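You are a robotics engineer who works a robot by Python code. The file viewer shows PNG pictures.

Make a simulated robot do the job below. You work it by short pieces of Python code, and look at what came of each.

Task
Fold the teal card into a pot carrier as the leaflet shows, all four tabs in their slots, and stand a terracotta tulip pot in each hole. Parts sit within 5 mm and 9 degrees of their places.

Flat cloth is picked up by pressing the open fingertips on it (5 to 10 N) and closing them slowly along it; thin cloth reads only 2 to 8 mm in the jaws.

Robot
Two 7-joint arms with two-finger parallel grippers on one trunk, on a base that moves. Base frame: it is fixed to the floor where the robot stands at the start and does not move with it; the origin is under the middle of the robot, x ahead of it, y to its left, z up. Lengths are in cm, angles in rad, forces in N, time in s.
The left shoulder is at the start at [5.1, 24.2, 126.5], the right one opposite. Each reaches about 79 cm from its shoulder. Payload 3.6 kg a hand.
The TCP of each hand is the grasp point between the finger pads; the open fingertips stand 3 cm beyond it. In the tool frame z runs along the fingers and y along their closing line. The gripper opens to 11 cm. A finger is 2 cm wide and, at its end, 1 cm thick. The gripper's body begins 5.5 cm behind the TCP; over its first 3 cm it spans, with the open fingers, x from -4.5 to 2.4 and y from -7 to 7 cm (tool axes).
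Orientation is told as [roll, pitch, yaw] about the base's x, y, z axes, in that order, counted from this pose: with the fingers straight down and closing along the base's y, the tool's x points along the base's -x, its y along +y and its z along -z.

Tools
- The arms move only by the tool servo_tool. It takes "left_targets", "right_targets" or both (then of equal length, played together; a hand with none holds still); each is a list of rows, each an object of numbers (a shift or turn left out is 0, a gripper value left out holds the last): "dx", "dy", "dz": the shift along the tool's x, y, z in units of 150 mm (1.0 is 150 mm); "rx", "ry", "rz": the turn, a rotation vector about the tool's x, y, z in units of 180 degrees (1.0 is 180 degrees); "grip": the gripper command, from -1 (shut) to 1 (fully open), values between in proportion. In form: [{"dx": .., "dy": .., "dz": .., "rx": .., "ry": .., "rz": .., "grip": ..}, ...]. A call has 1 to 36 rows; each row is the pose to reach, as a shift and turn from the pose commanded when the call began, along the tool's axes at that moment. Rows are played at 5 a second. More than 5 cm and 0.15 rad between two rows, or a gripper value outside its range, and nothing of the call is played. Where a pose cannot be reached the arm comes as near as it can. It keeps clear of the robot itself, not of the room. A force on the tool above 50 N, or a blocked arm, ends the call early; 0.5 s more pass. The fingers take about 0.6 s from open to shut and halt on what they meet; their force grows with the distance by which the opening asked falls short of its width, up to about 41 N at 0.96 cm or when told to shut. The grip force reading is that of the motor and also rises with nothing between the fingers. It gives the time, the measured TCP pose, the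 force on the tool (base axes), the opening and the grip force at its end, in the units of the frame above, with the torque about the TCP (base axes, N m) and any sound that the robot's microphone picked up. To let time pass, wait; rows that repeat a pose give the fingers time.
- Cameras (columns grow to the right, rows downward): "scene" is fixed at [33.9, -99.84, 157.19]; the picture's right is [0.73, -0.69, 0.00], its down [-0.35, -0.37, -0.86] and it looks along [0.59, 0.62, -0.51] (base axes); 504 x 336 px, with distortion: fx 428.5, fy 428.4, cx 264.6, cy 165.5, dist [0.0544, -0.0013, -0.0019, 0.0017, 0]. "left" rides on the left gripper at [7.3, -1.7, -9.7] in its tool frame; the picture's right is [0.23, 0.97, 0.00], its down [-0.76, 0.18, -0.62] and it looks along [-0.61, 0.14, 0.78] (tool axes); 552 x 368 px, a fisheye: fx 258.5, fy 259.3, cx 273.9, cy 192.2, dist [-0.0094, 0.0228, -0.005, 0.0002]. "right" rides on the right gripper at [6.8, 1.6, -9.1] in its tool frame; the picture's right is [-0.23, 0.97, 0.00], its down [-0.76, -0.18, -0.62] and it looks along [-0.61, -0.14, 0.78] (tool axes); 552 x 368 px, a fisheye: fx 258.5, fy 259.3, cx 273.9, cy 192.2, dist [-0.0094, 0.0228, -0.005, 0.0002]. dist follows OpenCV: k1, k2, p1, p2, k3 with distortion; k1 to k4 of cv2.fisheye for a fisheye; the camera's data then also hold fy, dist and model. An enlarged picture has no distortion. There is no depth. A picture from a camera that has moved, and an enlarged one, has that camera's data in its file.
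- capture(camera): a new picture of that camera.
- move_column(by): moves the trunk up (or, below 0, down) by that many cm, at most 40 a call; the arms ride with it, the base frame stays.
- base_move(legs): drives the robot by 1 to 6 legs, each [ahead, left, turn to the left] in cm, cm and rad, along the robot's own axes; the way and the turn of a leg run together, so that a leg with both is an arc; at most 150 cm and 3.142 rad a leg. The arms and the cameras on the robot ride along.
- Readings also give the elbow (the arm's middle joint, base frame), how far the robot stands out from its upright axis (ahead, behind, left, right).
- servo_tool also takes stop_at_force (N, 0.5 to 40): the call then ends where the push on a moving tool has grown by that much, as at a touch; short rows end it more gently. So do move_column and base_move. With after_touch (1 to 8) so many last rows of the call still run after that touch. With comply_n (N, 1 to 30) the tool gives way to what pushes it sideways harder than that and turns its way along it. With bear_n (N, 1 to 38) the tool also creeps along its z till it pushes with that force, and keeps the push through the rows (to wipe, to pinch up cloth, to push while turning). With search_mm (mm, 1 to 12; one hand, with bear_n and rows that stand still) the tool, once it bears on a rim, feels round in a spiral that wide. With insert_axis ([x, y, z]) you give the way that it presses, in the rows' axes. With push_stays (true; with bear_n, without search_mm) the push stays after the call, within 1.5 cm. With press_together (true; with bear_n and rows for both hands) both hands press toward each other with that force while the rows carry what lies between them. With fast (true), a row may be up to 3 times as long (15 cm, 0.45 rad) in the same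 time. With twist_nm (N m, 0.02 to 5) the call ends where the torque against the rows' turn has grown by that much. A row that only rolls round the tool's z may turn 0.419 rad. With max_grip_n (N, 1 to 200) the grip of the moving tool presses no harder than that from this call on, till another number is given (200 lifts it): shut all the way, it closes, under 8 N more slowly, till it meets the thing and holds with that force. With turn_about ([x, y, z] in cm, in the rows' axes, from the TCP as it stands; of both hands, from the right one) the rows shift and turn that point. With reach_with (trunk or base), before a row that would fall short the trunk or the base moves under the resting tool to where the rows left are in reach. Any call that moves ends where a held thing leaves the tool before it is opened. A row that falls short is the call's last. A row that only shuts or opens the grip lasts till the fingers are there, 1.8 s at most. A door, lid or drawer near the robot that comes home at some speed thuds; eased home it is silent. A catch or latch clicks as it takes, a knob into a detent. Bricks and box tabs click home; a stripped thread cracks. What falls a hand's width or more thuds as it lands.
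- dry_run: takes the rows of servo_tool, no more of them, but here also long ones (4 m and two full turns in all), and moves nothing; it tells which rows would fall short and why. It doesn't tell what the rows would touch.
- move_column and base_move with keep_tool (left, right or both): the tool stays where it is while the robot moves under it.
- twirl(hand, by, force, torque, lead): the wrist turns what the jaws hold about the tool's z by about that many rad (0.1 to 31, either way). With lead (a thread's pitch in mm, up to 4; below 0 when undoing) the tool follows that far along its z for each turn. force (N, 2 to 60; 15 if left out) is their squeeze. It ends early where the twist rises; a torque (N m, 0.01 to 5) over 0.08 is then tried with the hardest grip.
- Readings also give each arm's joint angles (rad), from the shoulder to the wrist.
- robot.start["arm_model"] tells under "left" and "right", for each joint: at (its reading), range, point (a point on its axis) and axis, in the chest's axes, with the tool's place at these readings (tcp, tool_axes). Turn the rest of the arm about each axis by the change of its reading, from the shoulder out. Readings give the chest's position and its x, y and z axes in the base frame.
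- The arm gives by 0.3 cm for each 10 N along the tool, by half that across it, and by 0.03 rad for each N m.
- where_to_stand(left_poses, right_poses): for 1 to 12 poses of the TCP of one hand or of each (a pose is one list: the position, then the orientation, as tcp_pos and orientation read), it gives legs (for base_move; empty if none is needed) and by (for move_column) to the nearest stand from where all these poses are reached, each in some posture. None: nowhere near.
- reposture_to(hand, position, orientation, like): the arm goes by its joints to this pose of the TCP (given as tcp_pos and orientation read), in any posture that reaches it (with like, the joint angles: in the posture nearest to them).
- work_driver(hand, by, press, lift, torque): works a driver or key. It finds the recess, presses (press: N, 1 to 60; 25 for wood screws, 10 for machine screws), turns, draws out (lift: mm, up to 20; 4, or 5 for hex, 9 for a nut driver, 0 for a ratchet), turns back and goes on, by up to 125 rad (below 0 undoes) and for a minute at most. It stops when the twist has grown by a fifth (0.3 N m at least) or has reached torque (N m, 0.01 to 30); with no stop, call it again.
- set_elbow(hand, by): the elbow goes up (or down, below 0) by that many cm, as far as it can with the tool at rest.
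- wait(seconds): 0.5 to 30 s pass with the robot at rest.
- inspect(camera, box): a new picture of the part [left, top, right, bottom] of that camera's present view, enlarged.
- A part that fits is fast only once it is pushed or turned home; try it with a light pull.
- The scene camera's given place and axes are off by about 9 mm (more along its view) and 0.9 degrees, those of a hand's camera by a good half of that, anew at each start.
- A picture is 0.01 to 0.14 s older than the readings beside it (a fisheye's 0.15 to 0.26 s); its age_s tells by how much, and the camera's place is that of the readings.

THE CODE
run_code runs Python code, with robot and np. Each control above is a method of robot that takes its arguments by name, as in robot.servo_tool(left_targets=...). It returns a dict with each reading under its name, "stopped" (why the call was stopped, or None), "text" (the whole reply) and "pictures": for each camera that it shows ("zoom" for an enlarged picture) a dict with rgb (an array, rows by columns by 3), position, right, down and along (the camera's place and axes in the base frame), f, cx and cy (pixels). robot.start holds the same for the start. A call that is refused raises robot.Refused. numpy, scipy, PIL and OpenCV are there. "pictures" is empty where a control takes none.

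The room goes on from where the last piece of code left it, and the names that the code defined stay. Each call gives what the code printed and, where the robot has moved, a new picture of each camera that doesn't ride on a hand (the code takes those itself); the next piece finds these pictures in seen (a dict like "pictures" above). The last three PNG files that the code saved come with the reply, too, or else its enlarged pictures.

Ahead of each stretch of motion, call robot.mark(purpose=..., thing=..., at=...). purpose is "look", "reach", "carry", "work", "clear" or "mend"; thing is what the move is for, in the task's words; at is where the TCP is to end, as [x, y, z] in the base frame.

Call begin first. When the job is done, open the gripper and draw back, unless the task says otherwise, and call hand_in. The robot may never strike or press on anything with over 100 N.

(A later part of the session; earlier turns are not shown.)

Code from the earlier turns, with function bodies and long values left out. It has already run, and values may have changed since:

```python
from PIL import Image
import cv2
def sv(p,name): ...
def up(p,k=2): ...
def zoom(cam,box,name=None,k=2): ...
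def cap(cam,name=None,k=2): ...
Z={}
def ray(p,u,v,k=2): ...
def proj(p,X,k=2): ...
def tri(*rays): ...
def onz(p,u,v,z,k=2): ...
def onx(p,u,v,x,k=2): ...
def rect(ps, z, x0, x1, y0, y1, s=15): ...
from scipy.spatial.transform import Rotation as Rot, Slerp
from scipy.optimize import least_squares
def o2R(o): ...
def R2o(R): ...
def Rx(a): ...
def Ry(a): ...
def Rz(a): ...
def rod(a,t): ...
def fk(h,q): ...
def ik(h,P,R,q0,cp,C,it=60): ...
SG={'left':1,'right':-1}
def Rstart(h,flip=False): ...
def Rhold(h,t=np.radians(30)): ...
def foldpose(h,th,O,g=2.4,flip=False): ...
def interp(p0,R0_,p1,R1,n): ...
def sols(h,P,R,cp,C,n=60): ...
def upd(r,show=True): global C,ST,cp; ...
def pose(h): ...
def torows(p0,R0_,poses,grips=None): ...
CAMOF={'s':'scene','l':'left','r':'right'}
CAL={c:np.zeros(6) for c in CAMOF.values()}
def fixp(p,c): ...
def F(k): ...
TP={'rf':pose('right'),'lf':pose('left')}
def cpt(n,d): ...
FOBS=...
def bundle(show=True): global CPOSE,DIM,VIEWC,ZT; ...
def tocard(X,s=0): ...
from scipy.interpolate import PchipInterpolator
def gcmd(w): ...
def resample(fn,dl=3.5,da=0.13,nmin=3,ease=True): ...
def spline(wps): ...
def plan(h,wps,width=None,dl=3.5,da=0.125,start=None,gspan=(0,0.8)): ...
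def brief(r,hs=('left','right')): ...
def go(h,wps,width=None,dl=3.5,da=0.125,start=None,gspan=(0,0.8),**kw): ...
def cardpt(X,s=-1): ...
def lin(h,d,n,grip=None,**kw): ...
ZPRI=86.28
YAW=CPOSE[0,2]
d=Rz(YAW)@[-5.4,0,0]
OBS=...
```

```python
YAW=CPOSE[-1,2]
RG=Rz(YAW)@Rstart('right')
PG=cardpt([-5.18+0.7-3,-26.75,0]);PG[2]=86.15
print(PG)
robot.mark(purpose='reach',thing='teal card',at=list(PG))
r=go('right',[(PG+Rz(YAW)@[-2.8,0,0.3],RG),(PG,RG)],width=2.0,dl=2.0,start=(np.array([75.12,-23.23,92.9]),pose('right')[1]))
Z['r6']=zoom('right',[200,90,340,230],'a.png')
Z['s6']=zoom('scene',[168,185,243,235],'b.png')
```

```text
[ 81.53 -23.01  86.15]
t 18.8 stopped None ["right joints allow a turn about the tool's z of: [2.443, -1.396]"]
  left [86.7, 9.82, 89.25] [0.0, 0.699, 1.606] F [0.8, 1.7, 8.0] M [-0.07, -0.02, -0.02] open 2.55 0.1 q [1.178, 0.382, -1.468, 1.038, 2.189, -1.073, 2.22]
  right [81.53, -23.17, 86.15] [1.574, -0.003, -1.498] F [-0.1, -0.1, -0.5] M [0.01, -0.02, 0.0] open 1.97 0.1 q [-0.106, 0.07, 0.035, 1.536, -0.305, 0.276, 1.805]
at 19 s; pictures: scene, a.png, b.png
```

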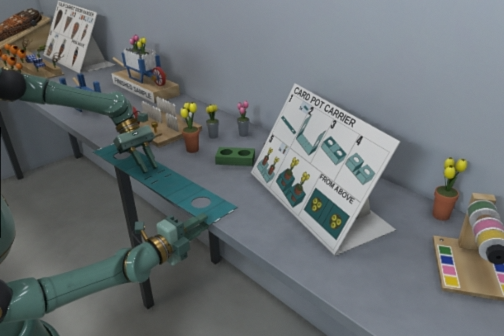

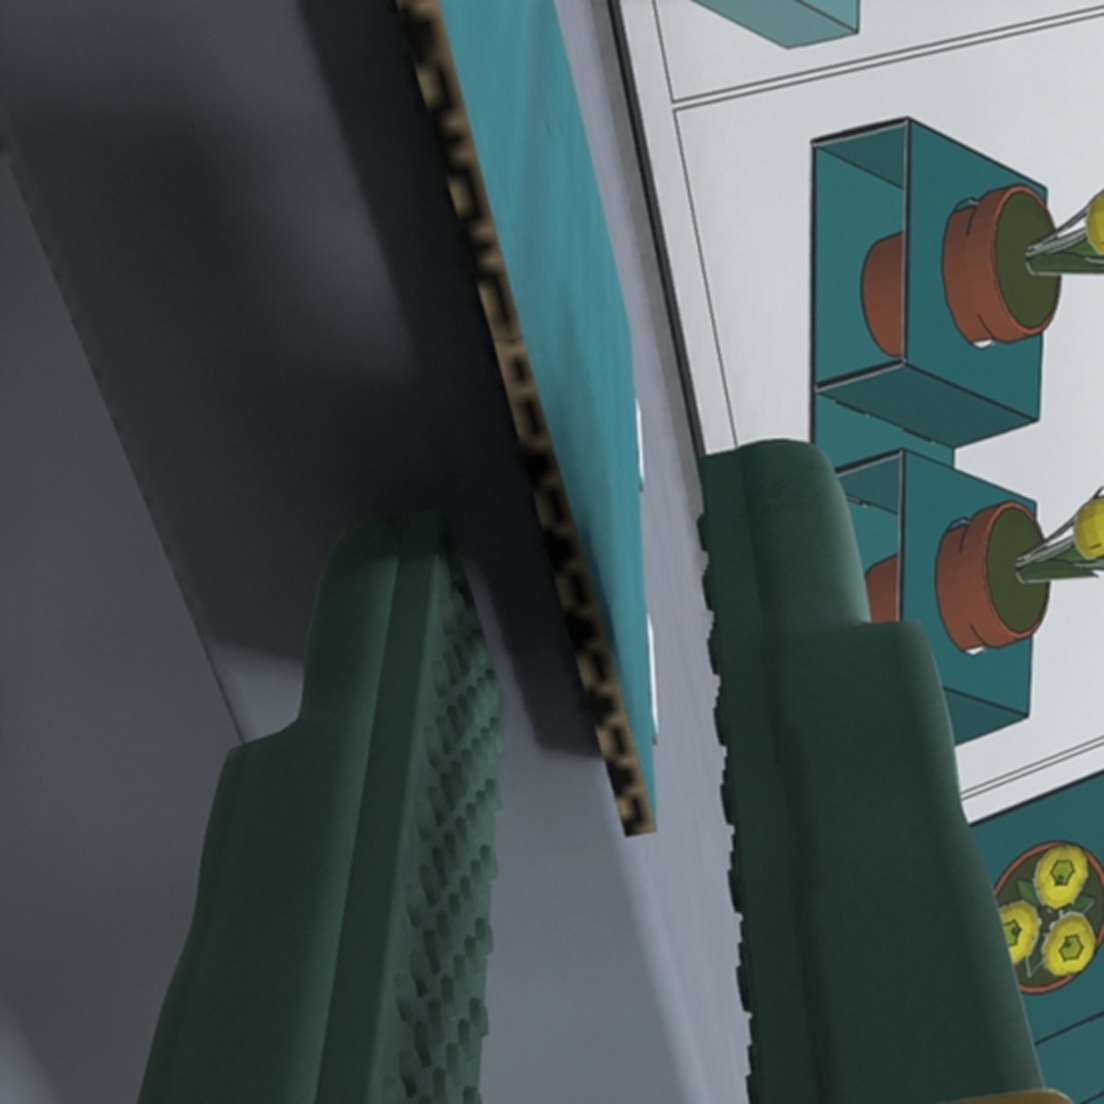

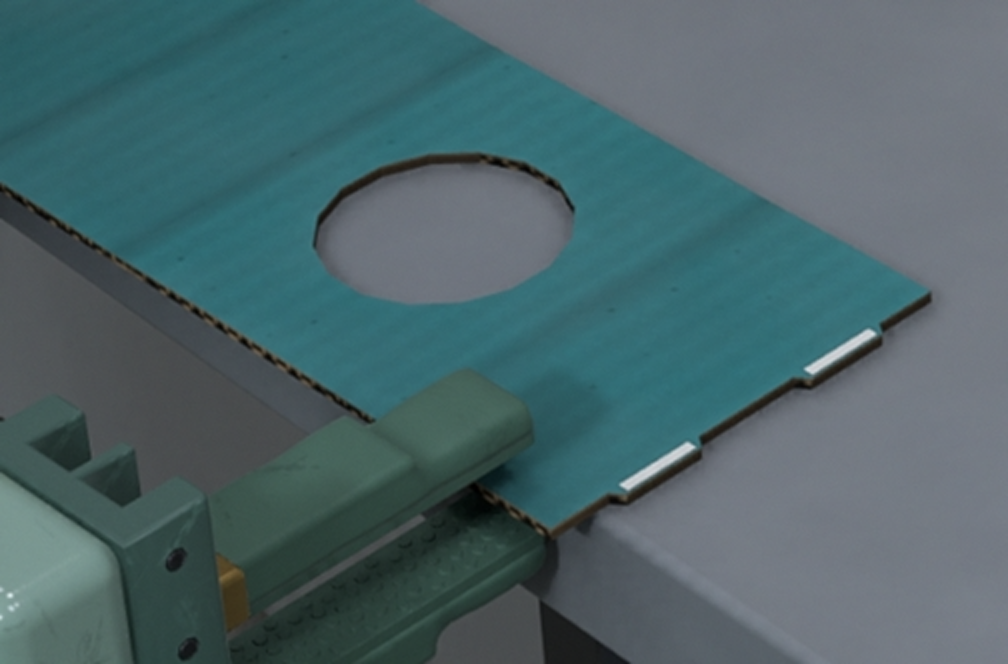

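```python
OBS+=[(1,'NR','r6',656,832),(1,'FR','r6',630,333)]
def send(h,poses,grips=None,start=None,**kw):
    p0,Rr=start or pose(h)
    r=upd(robot.servo_tool(**{h+'_targets':torows(p0,Rr,poses,grips)},**kw),False);brief(r);return r
p0,Rr=PG.copy(),RG.copy()
piv=np.array([86.7,8.65,86.15])
pull=[(piv+Rz(a)@(p0-piv),Rz(a)@Rr) for a in -0.055*np.array([0,0.15,0.4,0.65,0.88,1])]
robot.mark(purpose='mend',thing='teal card',at=list(pull[-1][0]))
r=send('right',pull,[-1]*6,start=(p0,Rr))
CMD={'right':pull[-1]}
zoom('scene',[80,90,270,235],'b.png');zoom('left',[180,10,380,160],'a.png');
```

```text
t 20.5 stopped None ["right joints allow a turn about the tool's z of: [2.618, -0.524]"]
  left [86.65, 9.82, 89.25] [0.0, 0.703, 1.603] F [-0.3, 0.8, 8.6] M [-0.08, 0.0, -0.09] open 2.55 0.1 q [1.175, 0.382, -1.464, 1.035, 2.194, -1.077, 2.211]
  right [79.91, -22.83, 86.23] [1.572, -0.003, -1.549] F [1.3, -1.0, 0.9] M [-0.04, 0.02, -0.15] open 0.17 41.2 q [-0.155, -0.005, 0.075, 1.583, -0.318, 0.274, 1.752]
at 21 s; pictures: scene, b.png, a.png
```

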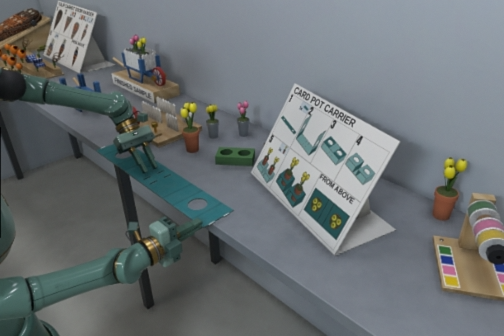

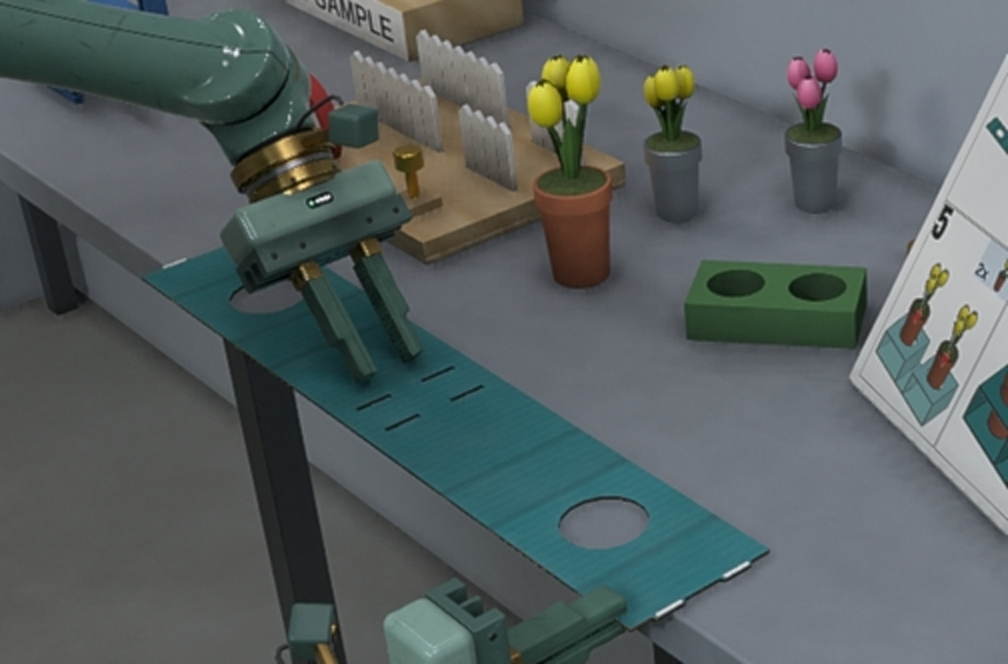

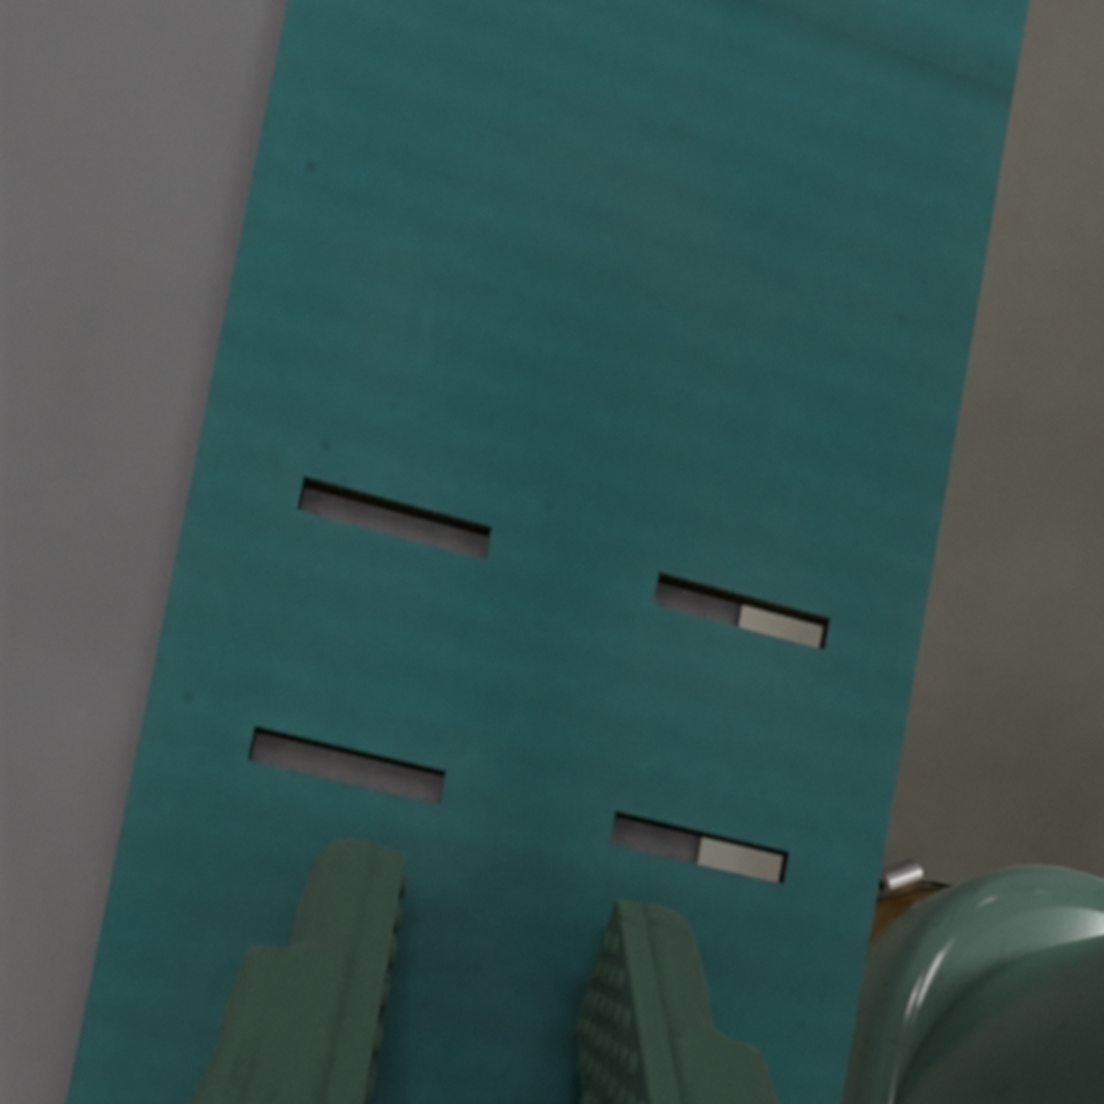

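```python
p0,Rr=CMD['right']
tg=[(p0+Rr[:,2]*d,Rr) for d in (0,0.4,1.1,1.5)]
robot.mark(purpose='reach',thing='teal card',at=list(tg[-1][0]))
r=send('right',tg,[gcmd(1.5)]*4,start=(p0,Rr));CMD['right']=tg[-1]
Z['r7']=zoom('right',[200,110,340,250],'a.png')
Z['s7']=zoom('scene',[168,185,243,235],'b.png')
Z['l7']=zoom('left',[180,10,380,160],'c.png')
Z['r7b']=zoom('right',[170,0,320,150])
TP['r7']=pose('right')
print(Z['r7']['position'],Z['l7']['position'])
```

```text
t 22.0 stopped None ["right joints allow a turn about the tool's z of: [2.618, -0.698]"]
  left [86.65, 9.82, 89.25] [0.0, 0.703, 1.603] F [-0.2, -0.2, 8.0] M [-0.07, 0.03, -0.06] open 2.55 0.1 q [1.175, 0.382, -1.463, 1.035, 2.194, -1.077, 2.211]
  right [81.31, -22.73, 86.15] [1.572, -0.001, -1.551] F [0.3, 0.3, 0.0] M [0.01, 0.01, -0.01] open 1.5 0.0 q [-0.112, -0.003, 0.073, 1.545, -0.311, 0.267, 1.751]
[ 72.04 -16.21  87.82] [ 88.29  10.64 101.45]
at 22 s; pictures: scene, a.png, b.png, c.png
```

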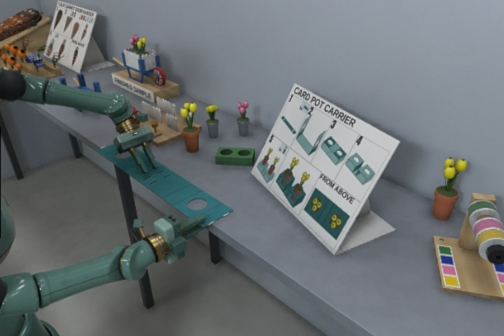

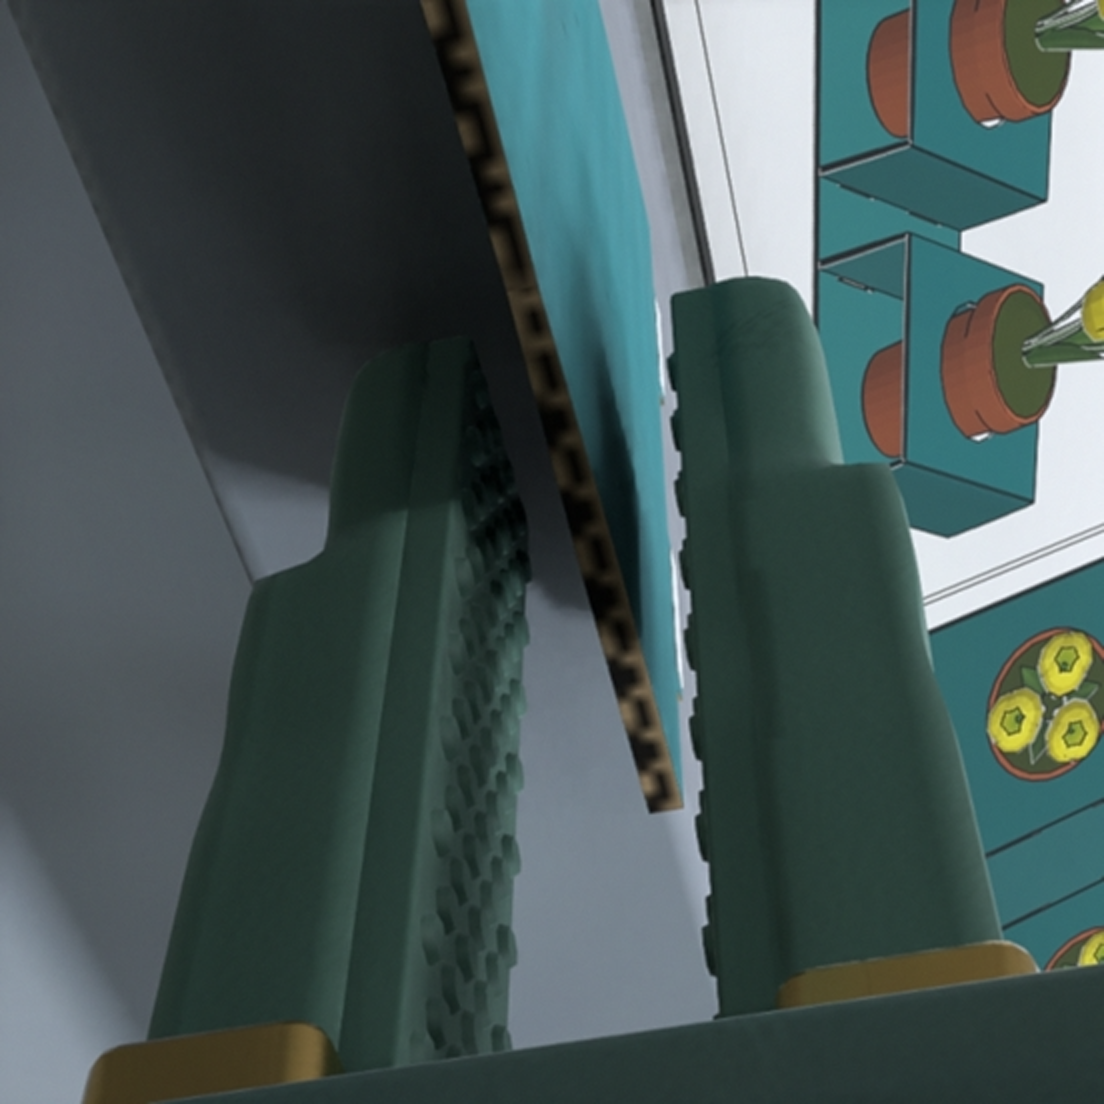

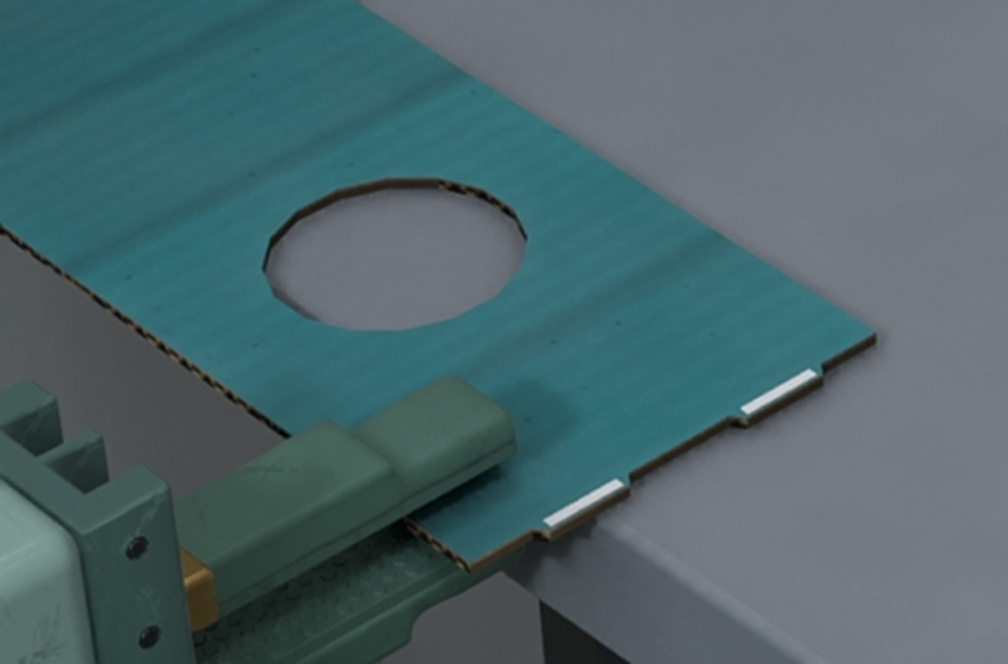

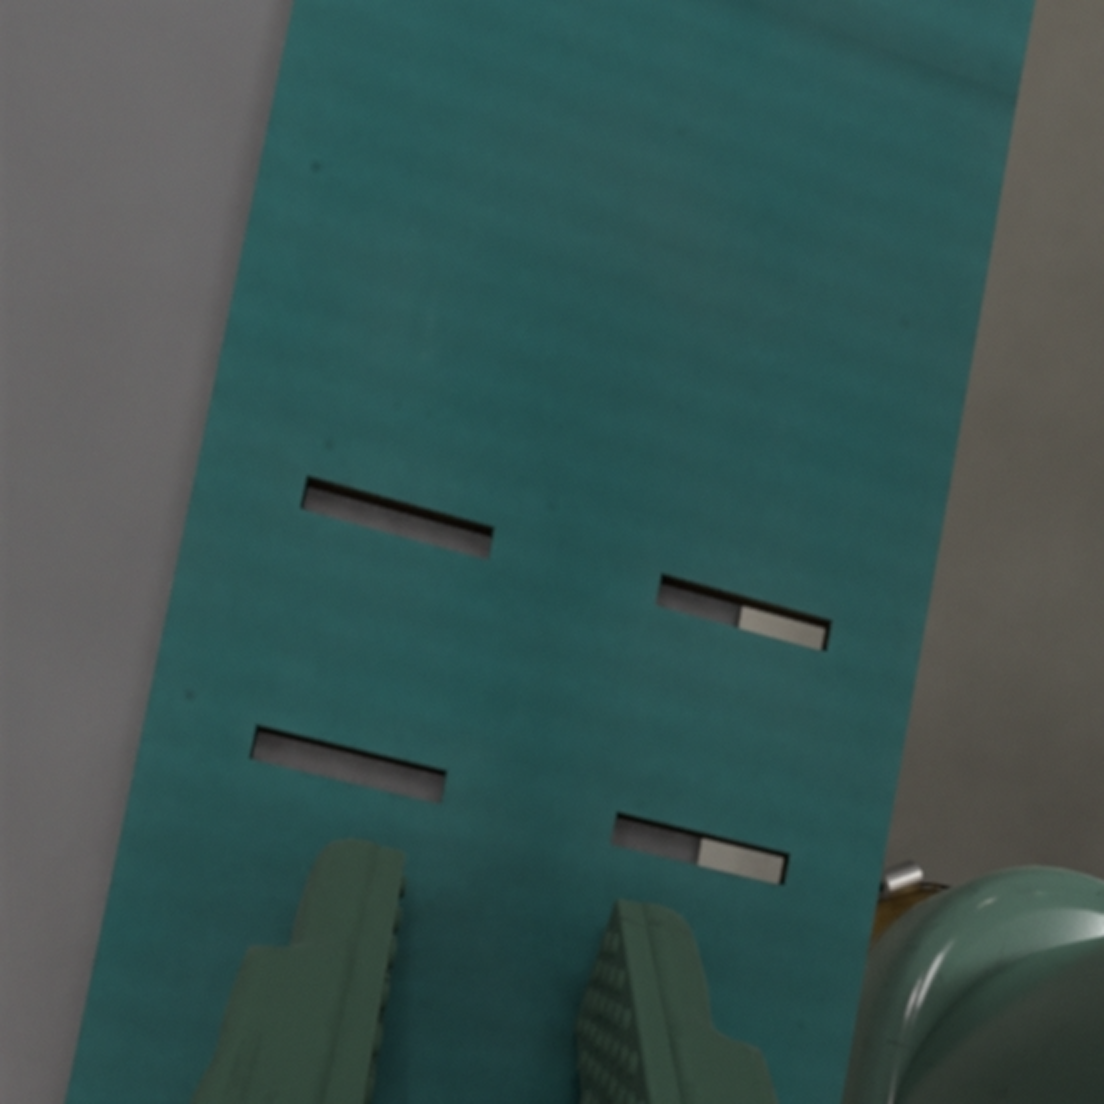

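```python
OBS+=[(2,'Rf1','l7',304,492),(2,'Rf0','l7',492,542),(2,'Rn1','l7',659,589),(2,'Rn0','l7',829,636),(2,'Lf1','l7',253,741),(2,'Lf0','l7',446,787),(2,'Ln1','l7',614,828),(2,'Ln0','l7',788,870),
(2,'NR','r7',683,807),(2,'FR','r7',649,223),(2,'NR','s7',469,564),(2,'FR','s7',876,333)]
import inspect as _i
def bundle(show=True):
    global DIM,CPOSE,ZT,VIEWC
    ns=max(o[0] for o in OBS)+1
    grp={}
    key=lambda k:tuple(np.round(Z[k]['position'],2))
    for k in [o[2] for o in OBS]+[o[0] for o in FOBS]:
        if k[0]!='s': grp.setdefault(key(k),len(grp))
    def unpack(x):
        cal={'scene':x[0:6],'left':x[6:12],'right':x[12:18]};return cal,x[18:23],x[23],x[24:26],x[26:26+3*ns].reshape(-1,3),x[26+3*ns:].reshape(-1,6)
    def res(x):
        cal,d,z,fg,cps,vc=unpack(x);r=[];cache={}
        for s,n,k,u,v in OBS:
            X=np.r_[cps[s,:2],z]+rod([0,0,1],cps[s,2])@np.r_[cpt(n,d),0]
            if k not in cache:
                c=cal[CAMOF[k[0]]].copy()
                if k[0]!='s': c=c+vc[grp[key(k)]]
                cache[k]=fixp(Z[k],c)
            r+=list((proj(cache[k],X)[0]-[u,v])/1.2)
        for k,sx,sy,u,v in FOBS:
            X=TP[k][0]+TP[k][1]@[sx*fg[0],sy*5.495,fg[1]]
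            r+=list((proj(fixp(Z[k],cal[CAMOF[k[0]]]),X)[0]-[u,v])/6)
        r+=list(cal['scene']/[.9,.9,2,.015,.015,.015])+list(cal['left']/[.4,.4,1.5,.007,.007,.007])+list(cal['right']/[.4,.4,1.5,.007,.007,.007])
        r+=[(fg[0]-1)/.1,(fg[1]-3)/.05]+list((vc/[.1,.1,.1,.002,.002,.002]).ravel())
        if ZPRI: r.append((z-ZPRI)/0.05)
        return np.array(r)
    x0=np.r_[np.zeros(18),5.25,29.3,1.75,1.25,3.85,86.3,1,3,np.tile([88,4,0.03],ns),np.zeros(6*len(grp))]
    s=least_squares(res,x0);cal,d,z,fg,cps,vc=unpack(s.x)
    sd=np.sqrt(np.diag(np.linalg.inv(s.jac.T@s.jac)))
    CAL.update(cal);DIM=d;CPOSE=cps;ZT=z;VIEWC={k:vc[i] for k,i in grp.items()}
    if show:
        with np.printoptions(precision=3):
            print(cal);print('dim',d,sd[18:23],'z',z,sd[23],'fg',fg);print('poses',cps,sd[26:26+3*ns]);print('rms',np.std(s.fun),np.abs(s.fun).max());print(vc[:,:3])
bundle()
print('cmd',tocard(CMD['right'][0],2),'meas',tocard(pose('right')[0],2),R2o(CMD['right'][1]))
def plane(p,o,a,b,a0,a1,b0,b1,s):
    W=int(abs(a1-a0)*s);H=int(abs(b1-b0)*s)
    A,Bv=np.meshgrid(a0+(a1-a0)*(np.arange(W)+.5)/W,b1-(b1-b0)*(np.arange(H)+.5)/H)
    P=o+A.reshape(-1,1)*a+Bv.reshape(-1,1)*b
    uv=proj(p,P,1).astype(np.float32).reshape(H,W,2)
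    im=cv2.remap(p['rgb'],uv[...,0],uv[...,1],cv2.INTER_CUBIC)
    for t in range(int(np.ceil(min(a0,a1))),int(np.floor(max(a0,a1)))+1):
        u=int((t-a0)/(a1-a0)*W);cv2.line(im,(u,0),(u,10),(255,255,0),1);cv2.putText(im,str(t),(u-10,24),0,0.4,(255,255,0),1)
    for t in range(int(np.ceil(min(b0,b1))),int(np.floor(max(b0,b1)))+1):
        v=int((b1-t)/(b1-b0)*H);cv2.line(im,(0,v),(10,v),(255,255,0),1);cv2.putText(im,str(t),(12,v+4),0,0.4,(255,255,0),1)
    return im
def FV(k):
    c=CAL[CAMOF[k[0]]]+VIEWC.get(tuple(np.round(Z[k]['position'],2)),0);return fixp(Z[k],c)
ims=[]
for k,s in (('r5',1),('r7b',2),('r7',2),('r6',1),('s7',2)):
    ims.append(plane(FV(k),cardpt([-DIM[0],0,0],s),Rz(CPOSE[s,2])@[0,-1,0],np.array([0,0,1.]),12,30,-0.7,0.6,80))
Image.fromarray(np.vstack(ims)).save('a.png')
ims=[]
for k,s,sg in (('l2',0,1),('s7',2,-1),('s3',0,-1),('l3',0,-1),('l7',2,-1)):
    im=plane(FV(k),cardpt([0,0,0],s),Rz(CPOSE[s,2])@[0,sg,0],Rz(CPOSE[s,2])@[1,0,0],8,30,-3.2,0.5,60)
    ims.append(np.clip((im.astype(float)-np.median(im[...,1][im[...,1]>0]))*2.5+140,0,255).astype(np.uint8))
Image.fromarray(np.vstack(ims)).save('b.png')
```

```text
{'scene': array([ 0.089,  0.381,  2.072, -0.   , -0.005,  0.006]), 'left': array([ 0.082,  0.421,  0.081,  0.   ,  0.007, -0.005]), 'right': array([-0.225, -0.297, -2.093, -0.002,  0.002, -0.006])}
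dim [ 5.187 29.153  1.734  1.206  3.79 ] [0.017 0.056 0.006 0.006 0.012] z 86.24003531608777 0.040265499179485326 fg [0.956 2.988]
poses [[91.426  4.581  0.036]
 [86.952  4.238  0.076]
 [86.634  4.229  0.026]] [0.073 0.056 0.002 0.076 0.058 0.003 0.076 0.059 0.003]
rms 0.4592182532869593 1.395417774969746
[[ 0.002  0.039 -0.006]
 [ 0.084 -0.013 -0.038]
 [ 0.035  0.007 -0.073]
 [ 0.047 -0.012 -0.003]
 [ 0.041 -0.095 -0.137]
 [-0.023 -0.034 -0.061]
 [ 0.026 -0.063 -0.01 ]
 [ 0.04   0.089 -0.068]
 [ 0.016  0.007  0.133]
 [-0.129 -0.03   0.102]]
cmd [ -6.04 -26.73  -0.09] meas [ -6.02 -26.81  -0.09] [ 1.57  0.   -1.55]
at 22 s; pictures: a.png, b.png
```

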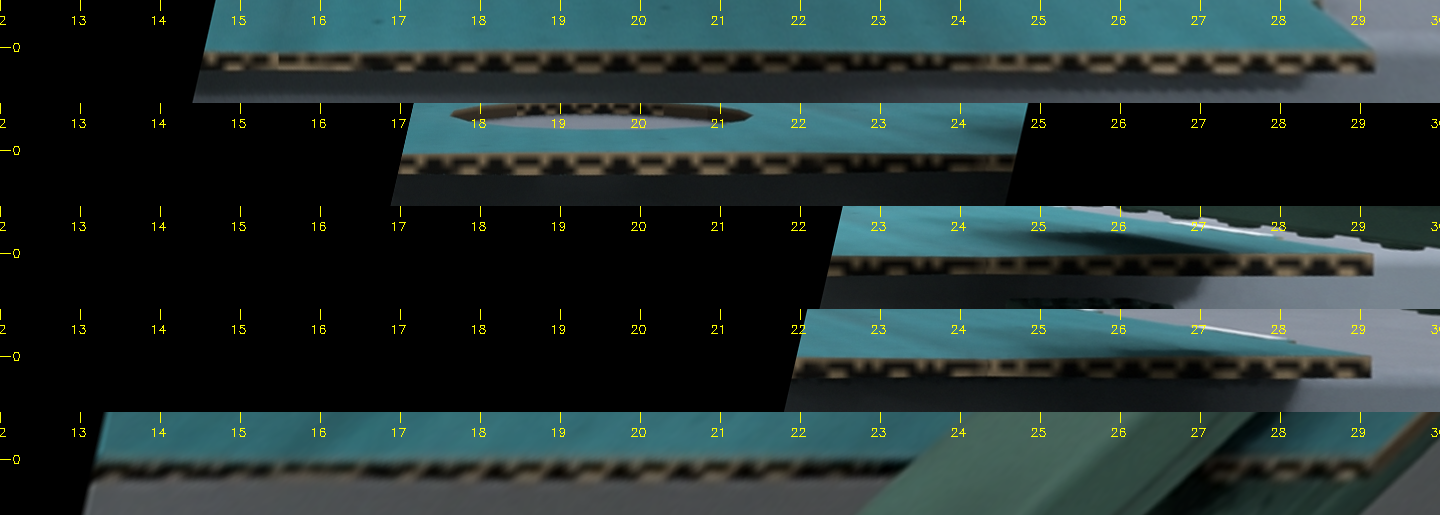

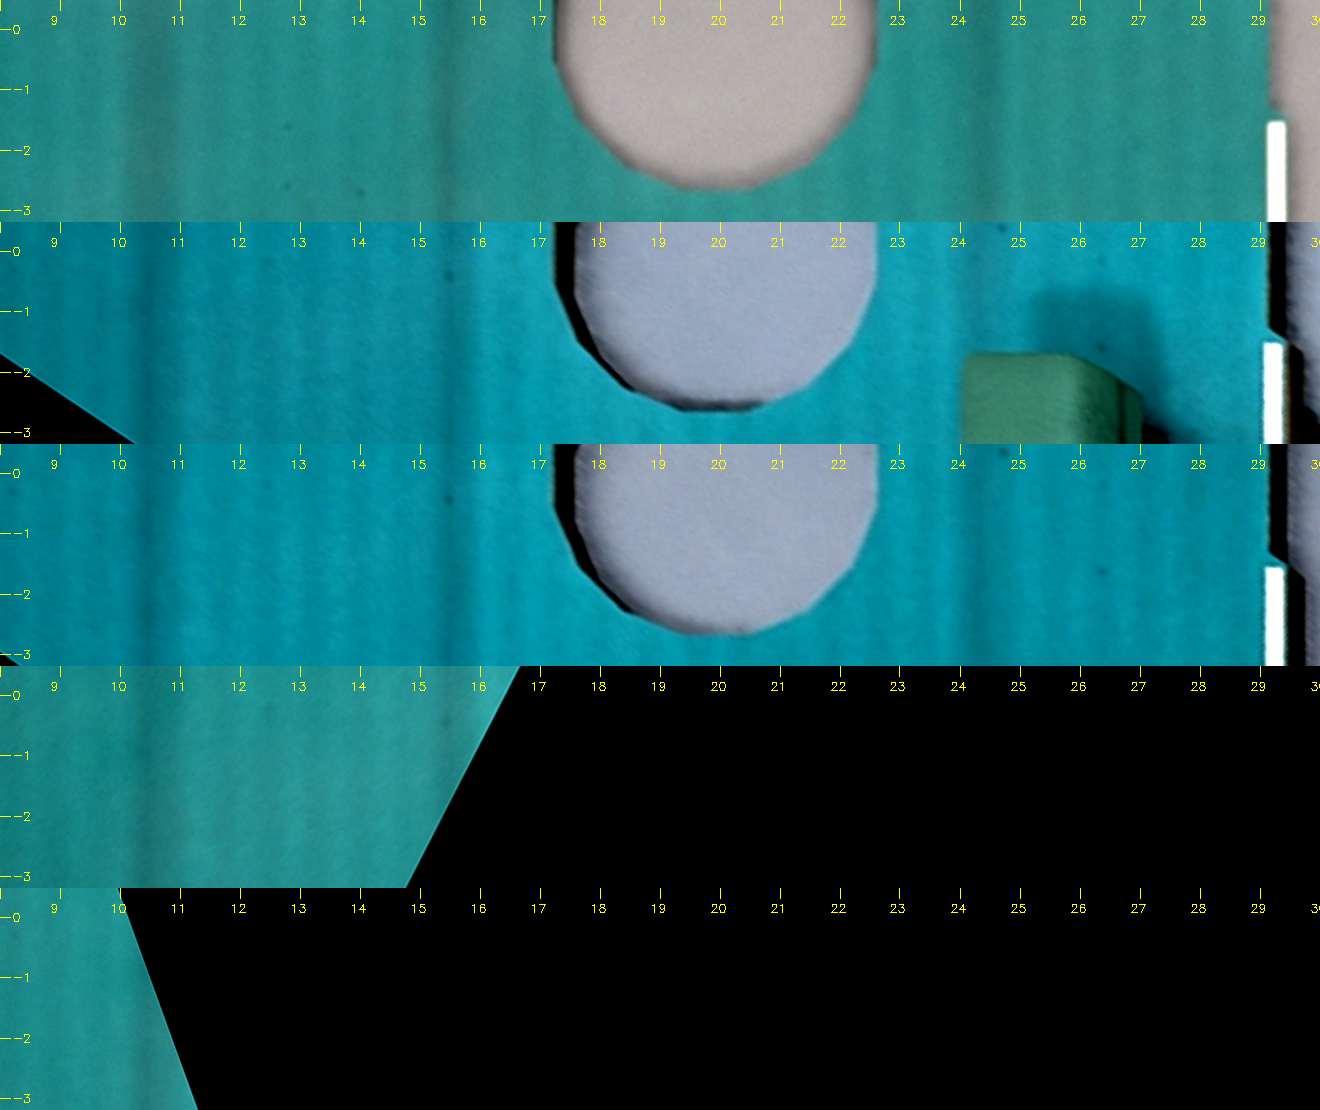

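```python
B,L1,L2,HD,TH=10.52,4.94,8.92,0.1,0.26
def fpose(h,th,g,xg,s_=-1):
    s=SG[h];a=np.cumsum(np.radians(th))
    u=B+L1*np.cos(a[0])+L2*np.cos(a[1])+g*np.cos(a[2])-HD*np.sin(a[2]); w=-HD+L1*np.sin(a[0])+L2*np.sin(a[1])+g*np.sin(a[2])+HD*np.cos(a[2])
    P=cardpt([xg,s*u,0],s_);P[2]=ZM+w
    return P,Rz(CPOSE[s_,2])@Rx(s*a[2])@Rstart(h)
ZM=86.15;G=2.37;XG=-6.03
KN=np.array([[0,0,0],[25,25,12],[85,36,24],[92,56,56],[91,72,85],[90.5,82,92]],float)
A3=KN.sum(1);THF=PchipInterpolator(A3,KN)
def foldrows(h,a0,a1,da=0.125):
    poses,_=resample(lambda t:fpose(h,THF(a0+(a1-a0)*t),G,XG),dl=2.0,da=da);return poses
allp=[fpose('right',THF(a),G,XG) for a in np.linspace(0,A3[-1],34)]+[fpose('right',[90,90,90],G,XG)]
print(allp[0][0],CMD['right'][0],tocard(allp[-2][0],2),tocard(allp[-1][0],2))
t=robot.dry_run(right_targets=torows(*CMD['right'],allp))['text'];print(t)
if 'every row' in t:
    poses=[CMD['right']]+foldrows('right',0,130)
    robot.mark(purpose='work',thing='teal card',at=list(poses[-1][0]))
    r=send('right',poses,[-1]*len(poses),start=CMD['right']);CMD['right']=poses[-1]
    print(poses[-1][0],R2o(poses[-1][1]),THF(130))
    zoom('scene',[80,90,270,235],'b.png');zoom('left',[180,10,380,160],'a.png');cap('right','c.png')
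```

```text
[ 81.3  -22.67  86.15] [ 81.3  -22.65  86.15] [-6.03 -1.51  3.55] [-6.03 -1.7   2.38]
every row is in reach
t 27.1 stopped None ["right joints allow a turn about the tool's z of: [0.524, -5.76]"]
  left [86.68, 9.79, 89.25] [0.0, 0.703, 1.605] F [0.6, -0.4, 7.4] M [-0.12, 0.01, 0.01] open 2.55 0.1 q [1.175, 0.384, -1.464, 1.038, 2.192, -1.072, 2.215]
  right [80.87, -2.38, 100.87] [-1.572, -0.817, 1.594] F [-1.9, 0.1, -0.6] M [0.1, 0.03, 0.04] open 0.19 41.4 q [0.099, 0.059, -0.688, 1.894, -0.96, -0.895, 0.62]
[ 80.77  -2.27 100.79] [-1.57 -0.81  1.6 ] [78.99 33.54 20.96]
at 27 s; pictures: scene, b.png, a.png, c.png
```

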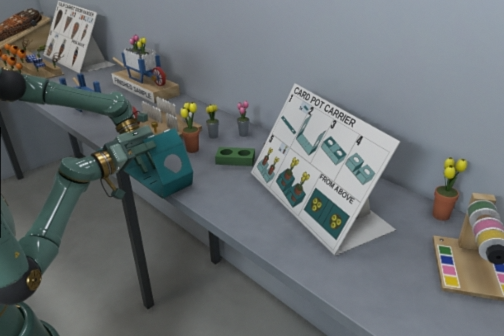

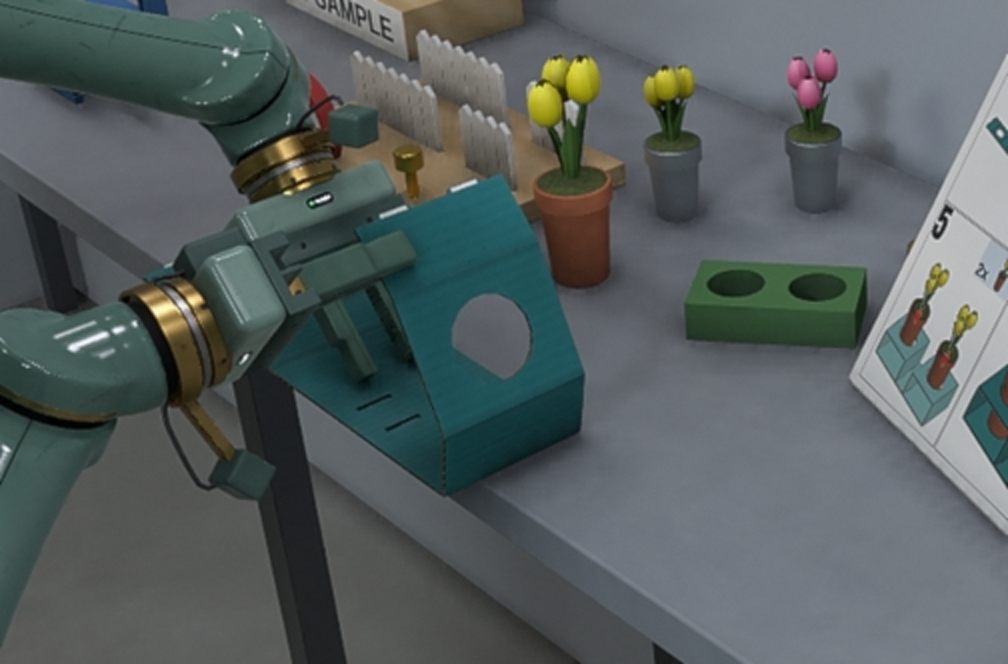

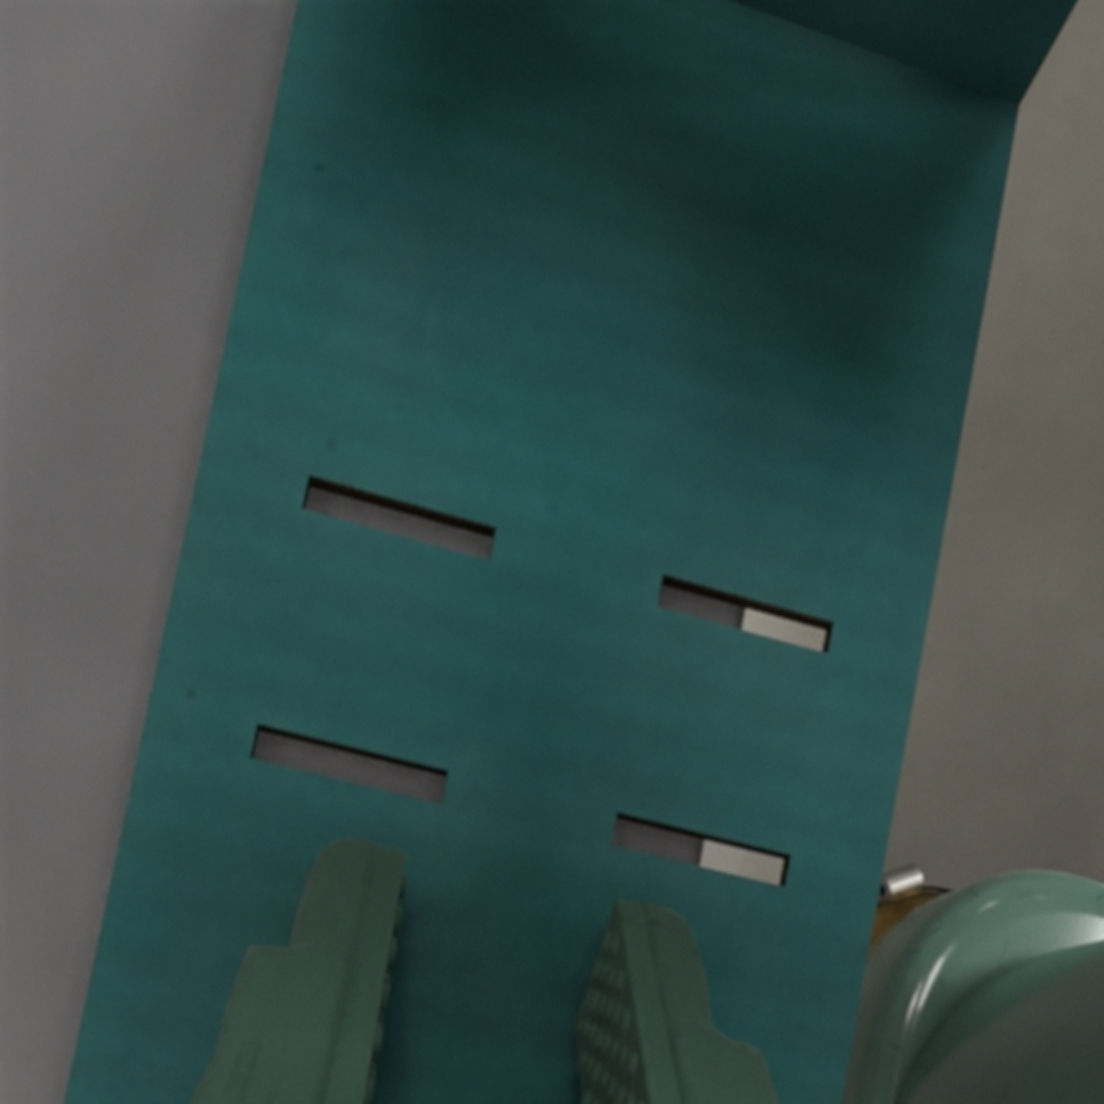

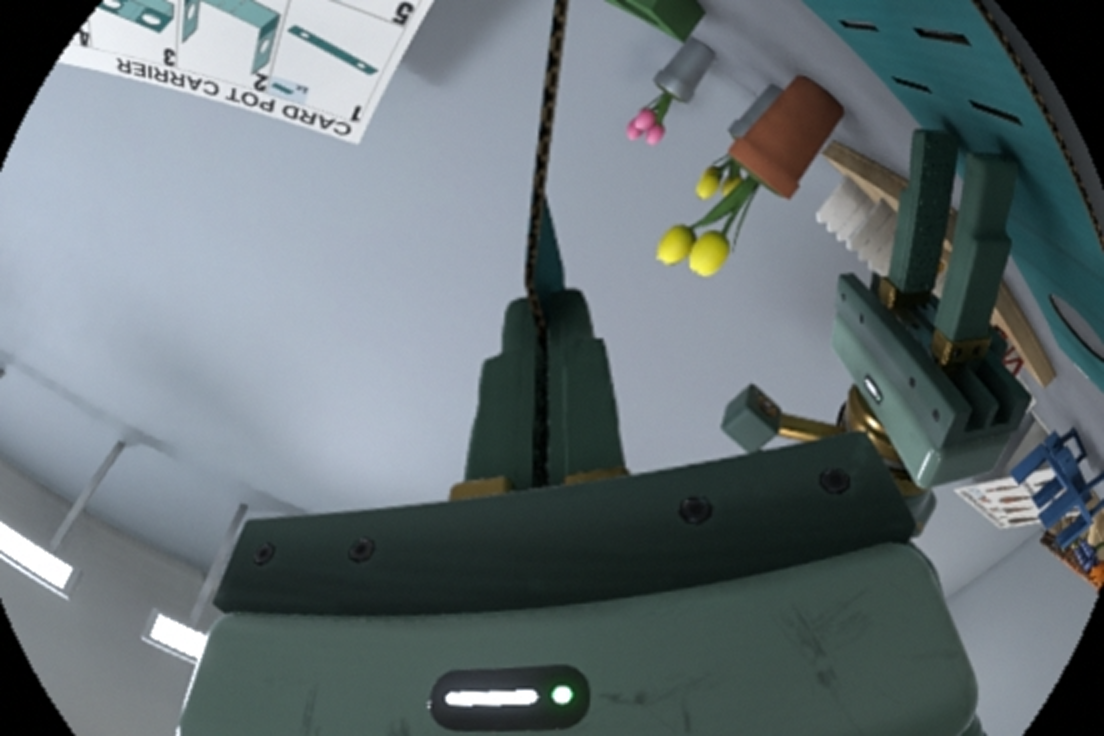

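```python
def endpose(h,u,w,s_=-1,tilt=0):
    s=SG[h];P=cardpt([XG,s*u,0],s_);P[2]=ZM+w
    return P,Rz(CPOSE[s_,2])@Rx(s*(1.5*np.pi+tilt))@Rstart(h)
sol=least_squares(lambda t:np.r_[fpose('right',t,G,XG)[0]-endpose('right',1.73,3.15)[0],t.sum()-270],[90,85,95]).x;print(sol)
th0=THF(130)
KN2=np.array([th0,[88,42,30],[91,57,57],[90,73,84],sol]);TH2=PchipInterpolator(KN2.sum(1),KN2)
poses,_=resample(lambda t:fpose('right',TH2(th0.sum()+(KN2[-1].sum()-th0.sum())*t),G,XG),dl=1.5,da=0.125)
t=robot.dry_run(right_targets=torows(*CMD['right'],poses))['text'];print(t,len(poses))
if 'every row' in t:
    robot.mark(purpose='work',thing='teal card',at=list(poses[-1][0]))
    r=send('right',poses,start=CMD['right']);CMD['right']=poses[-1]
    print(poses[-1][0],Rot.from_matrix(pose('right')[1]@poses[-1][1].T).as_rotvec()*1000)
    Z['s8']=zoom('scene',[120,135,210,205],'b.png');Z['l8']=zoom('left',[200,0,380,130],'a.png');cap('right','c.png')
```

```text
[89.95 85.67 94.37]
every row is in reach 22
t 31.9 stopped None ["right joints allow a turn about the tool's z of: [4.014, -3.142]"]
  left [86.67, 9.79, 89.25] [0.0, 0.703, 1.605] F [0.9, -0.5, 8.1] M [-0.12, 0.02, 0.02] open 2.55 0.1 q [1.175, 0.384, -1.464, 1.04, 2.192, -1.073, 2.215]
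  right [80.82, 2.22, 89.43] [-1.571, 1.568, 1.588] F [0.1, 0.1, -0.1] M [0.06, 0.02, -0.02] open 0.19 41.3 q [0.368, 0.117, -1.127, 1.381, -0.997, -1.272, -1.03]
[80.65  2.34 89.3 ] [ 2.8   0.06 -8.67]
at 32 s; pictures: scene, b.png, a.png, c.png
```

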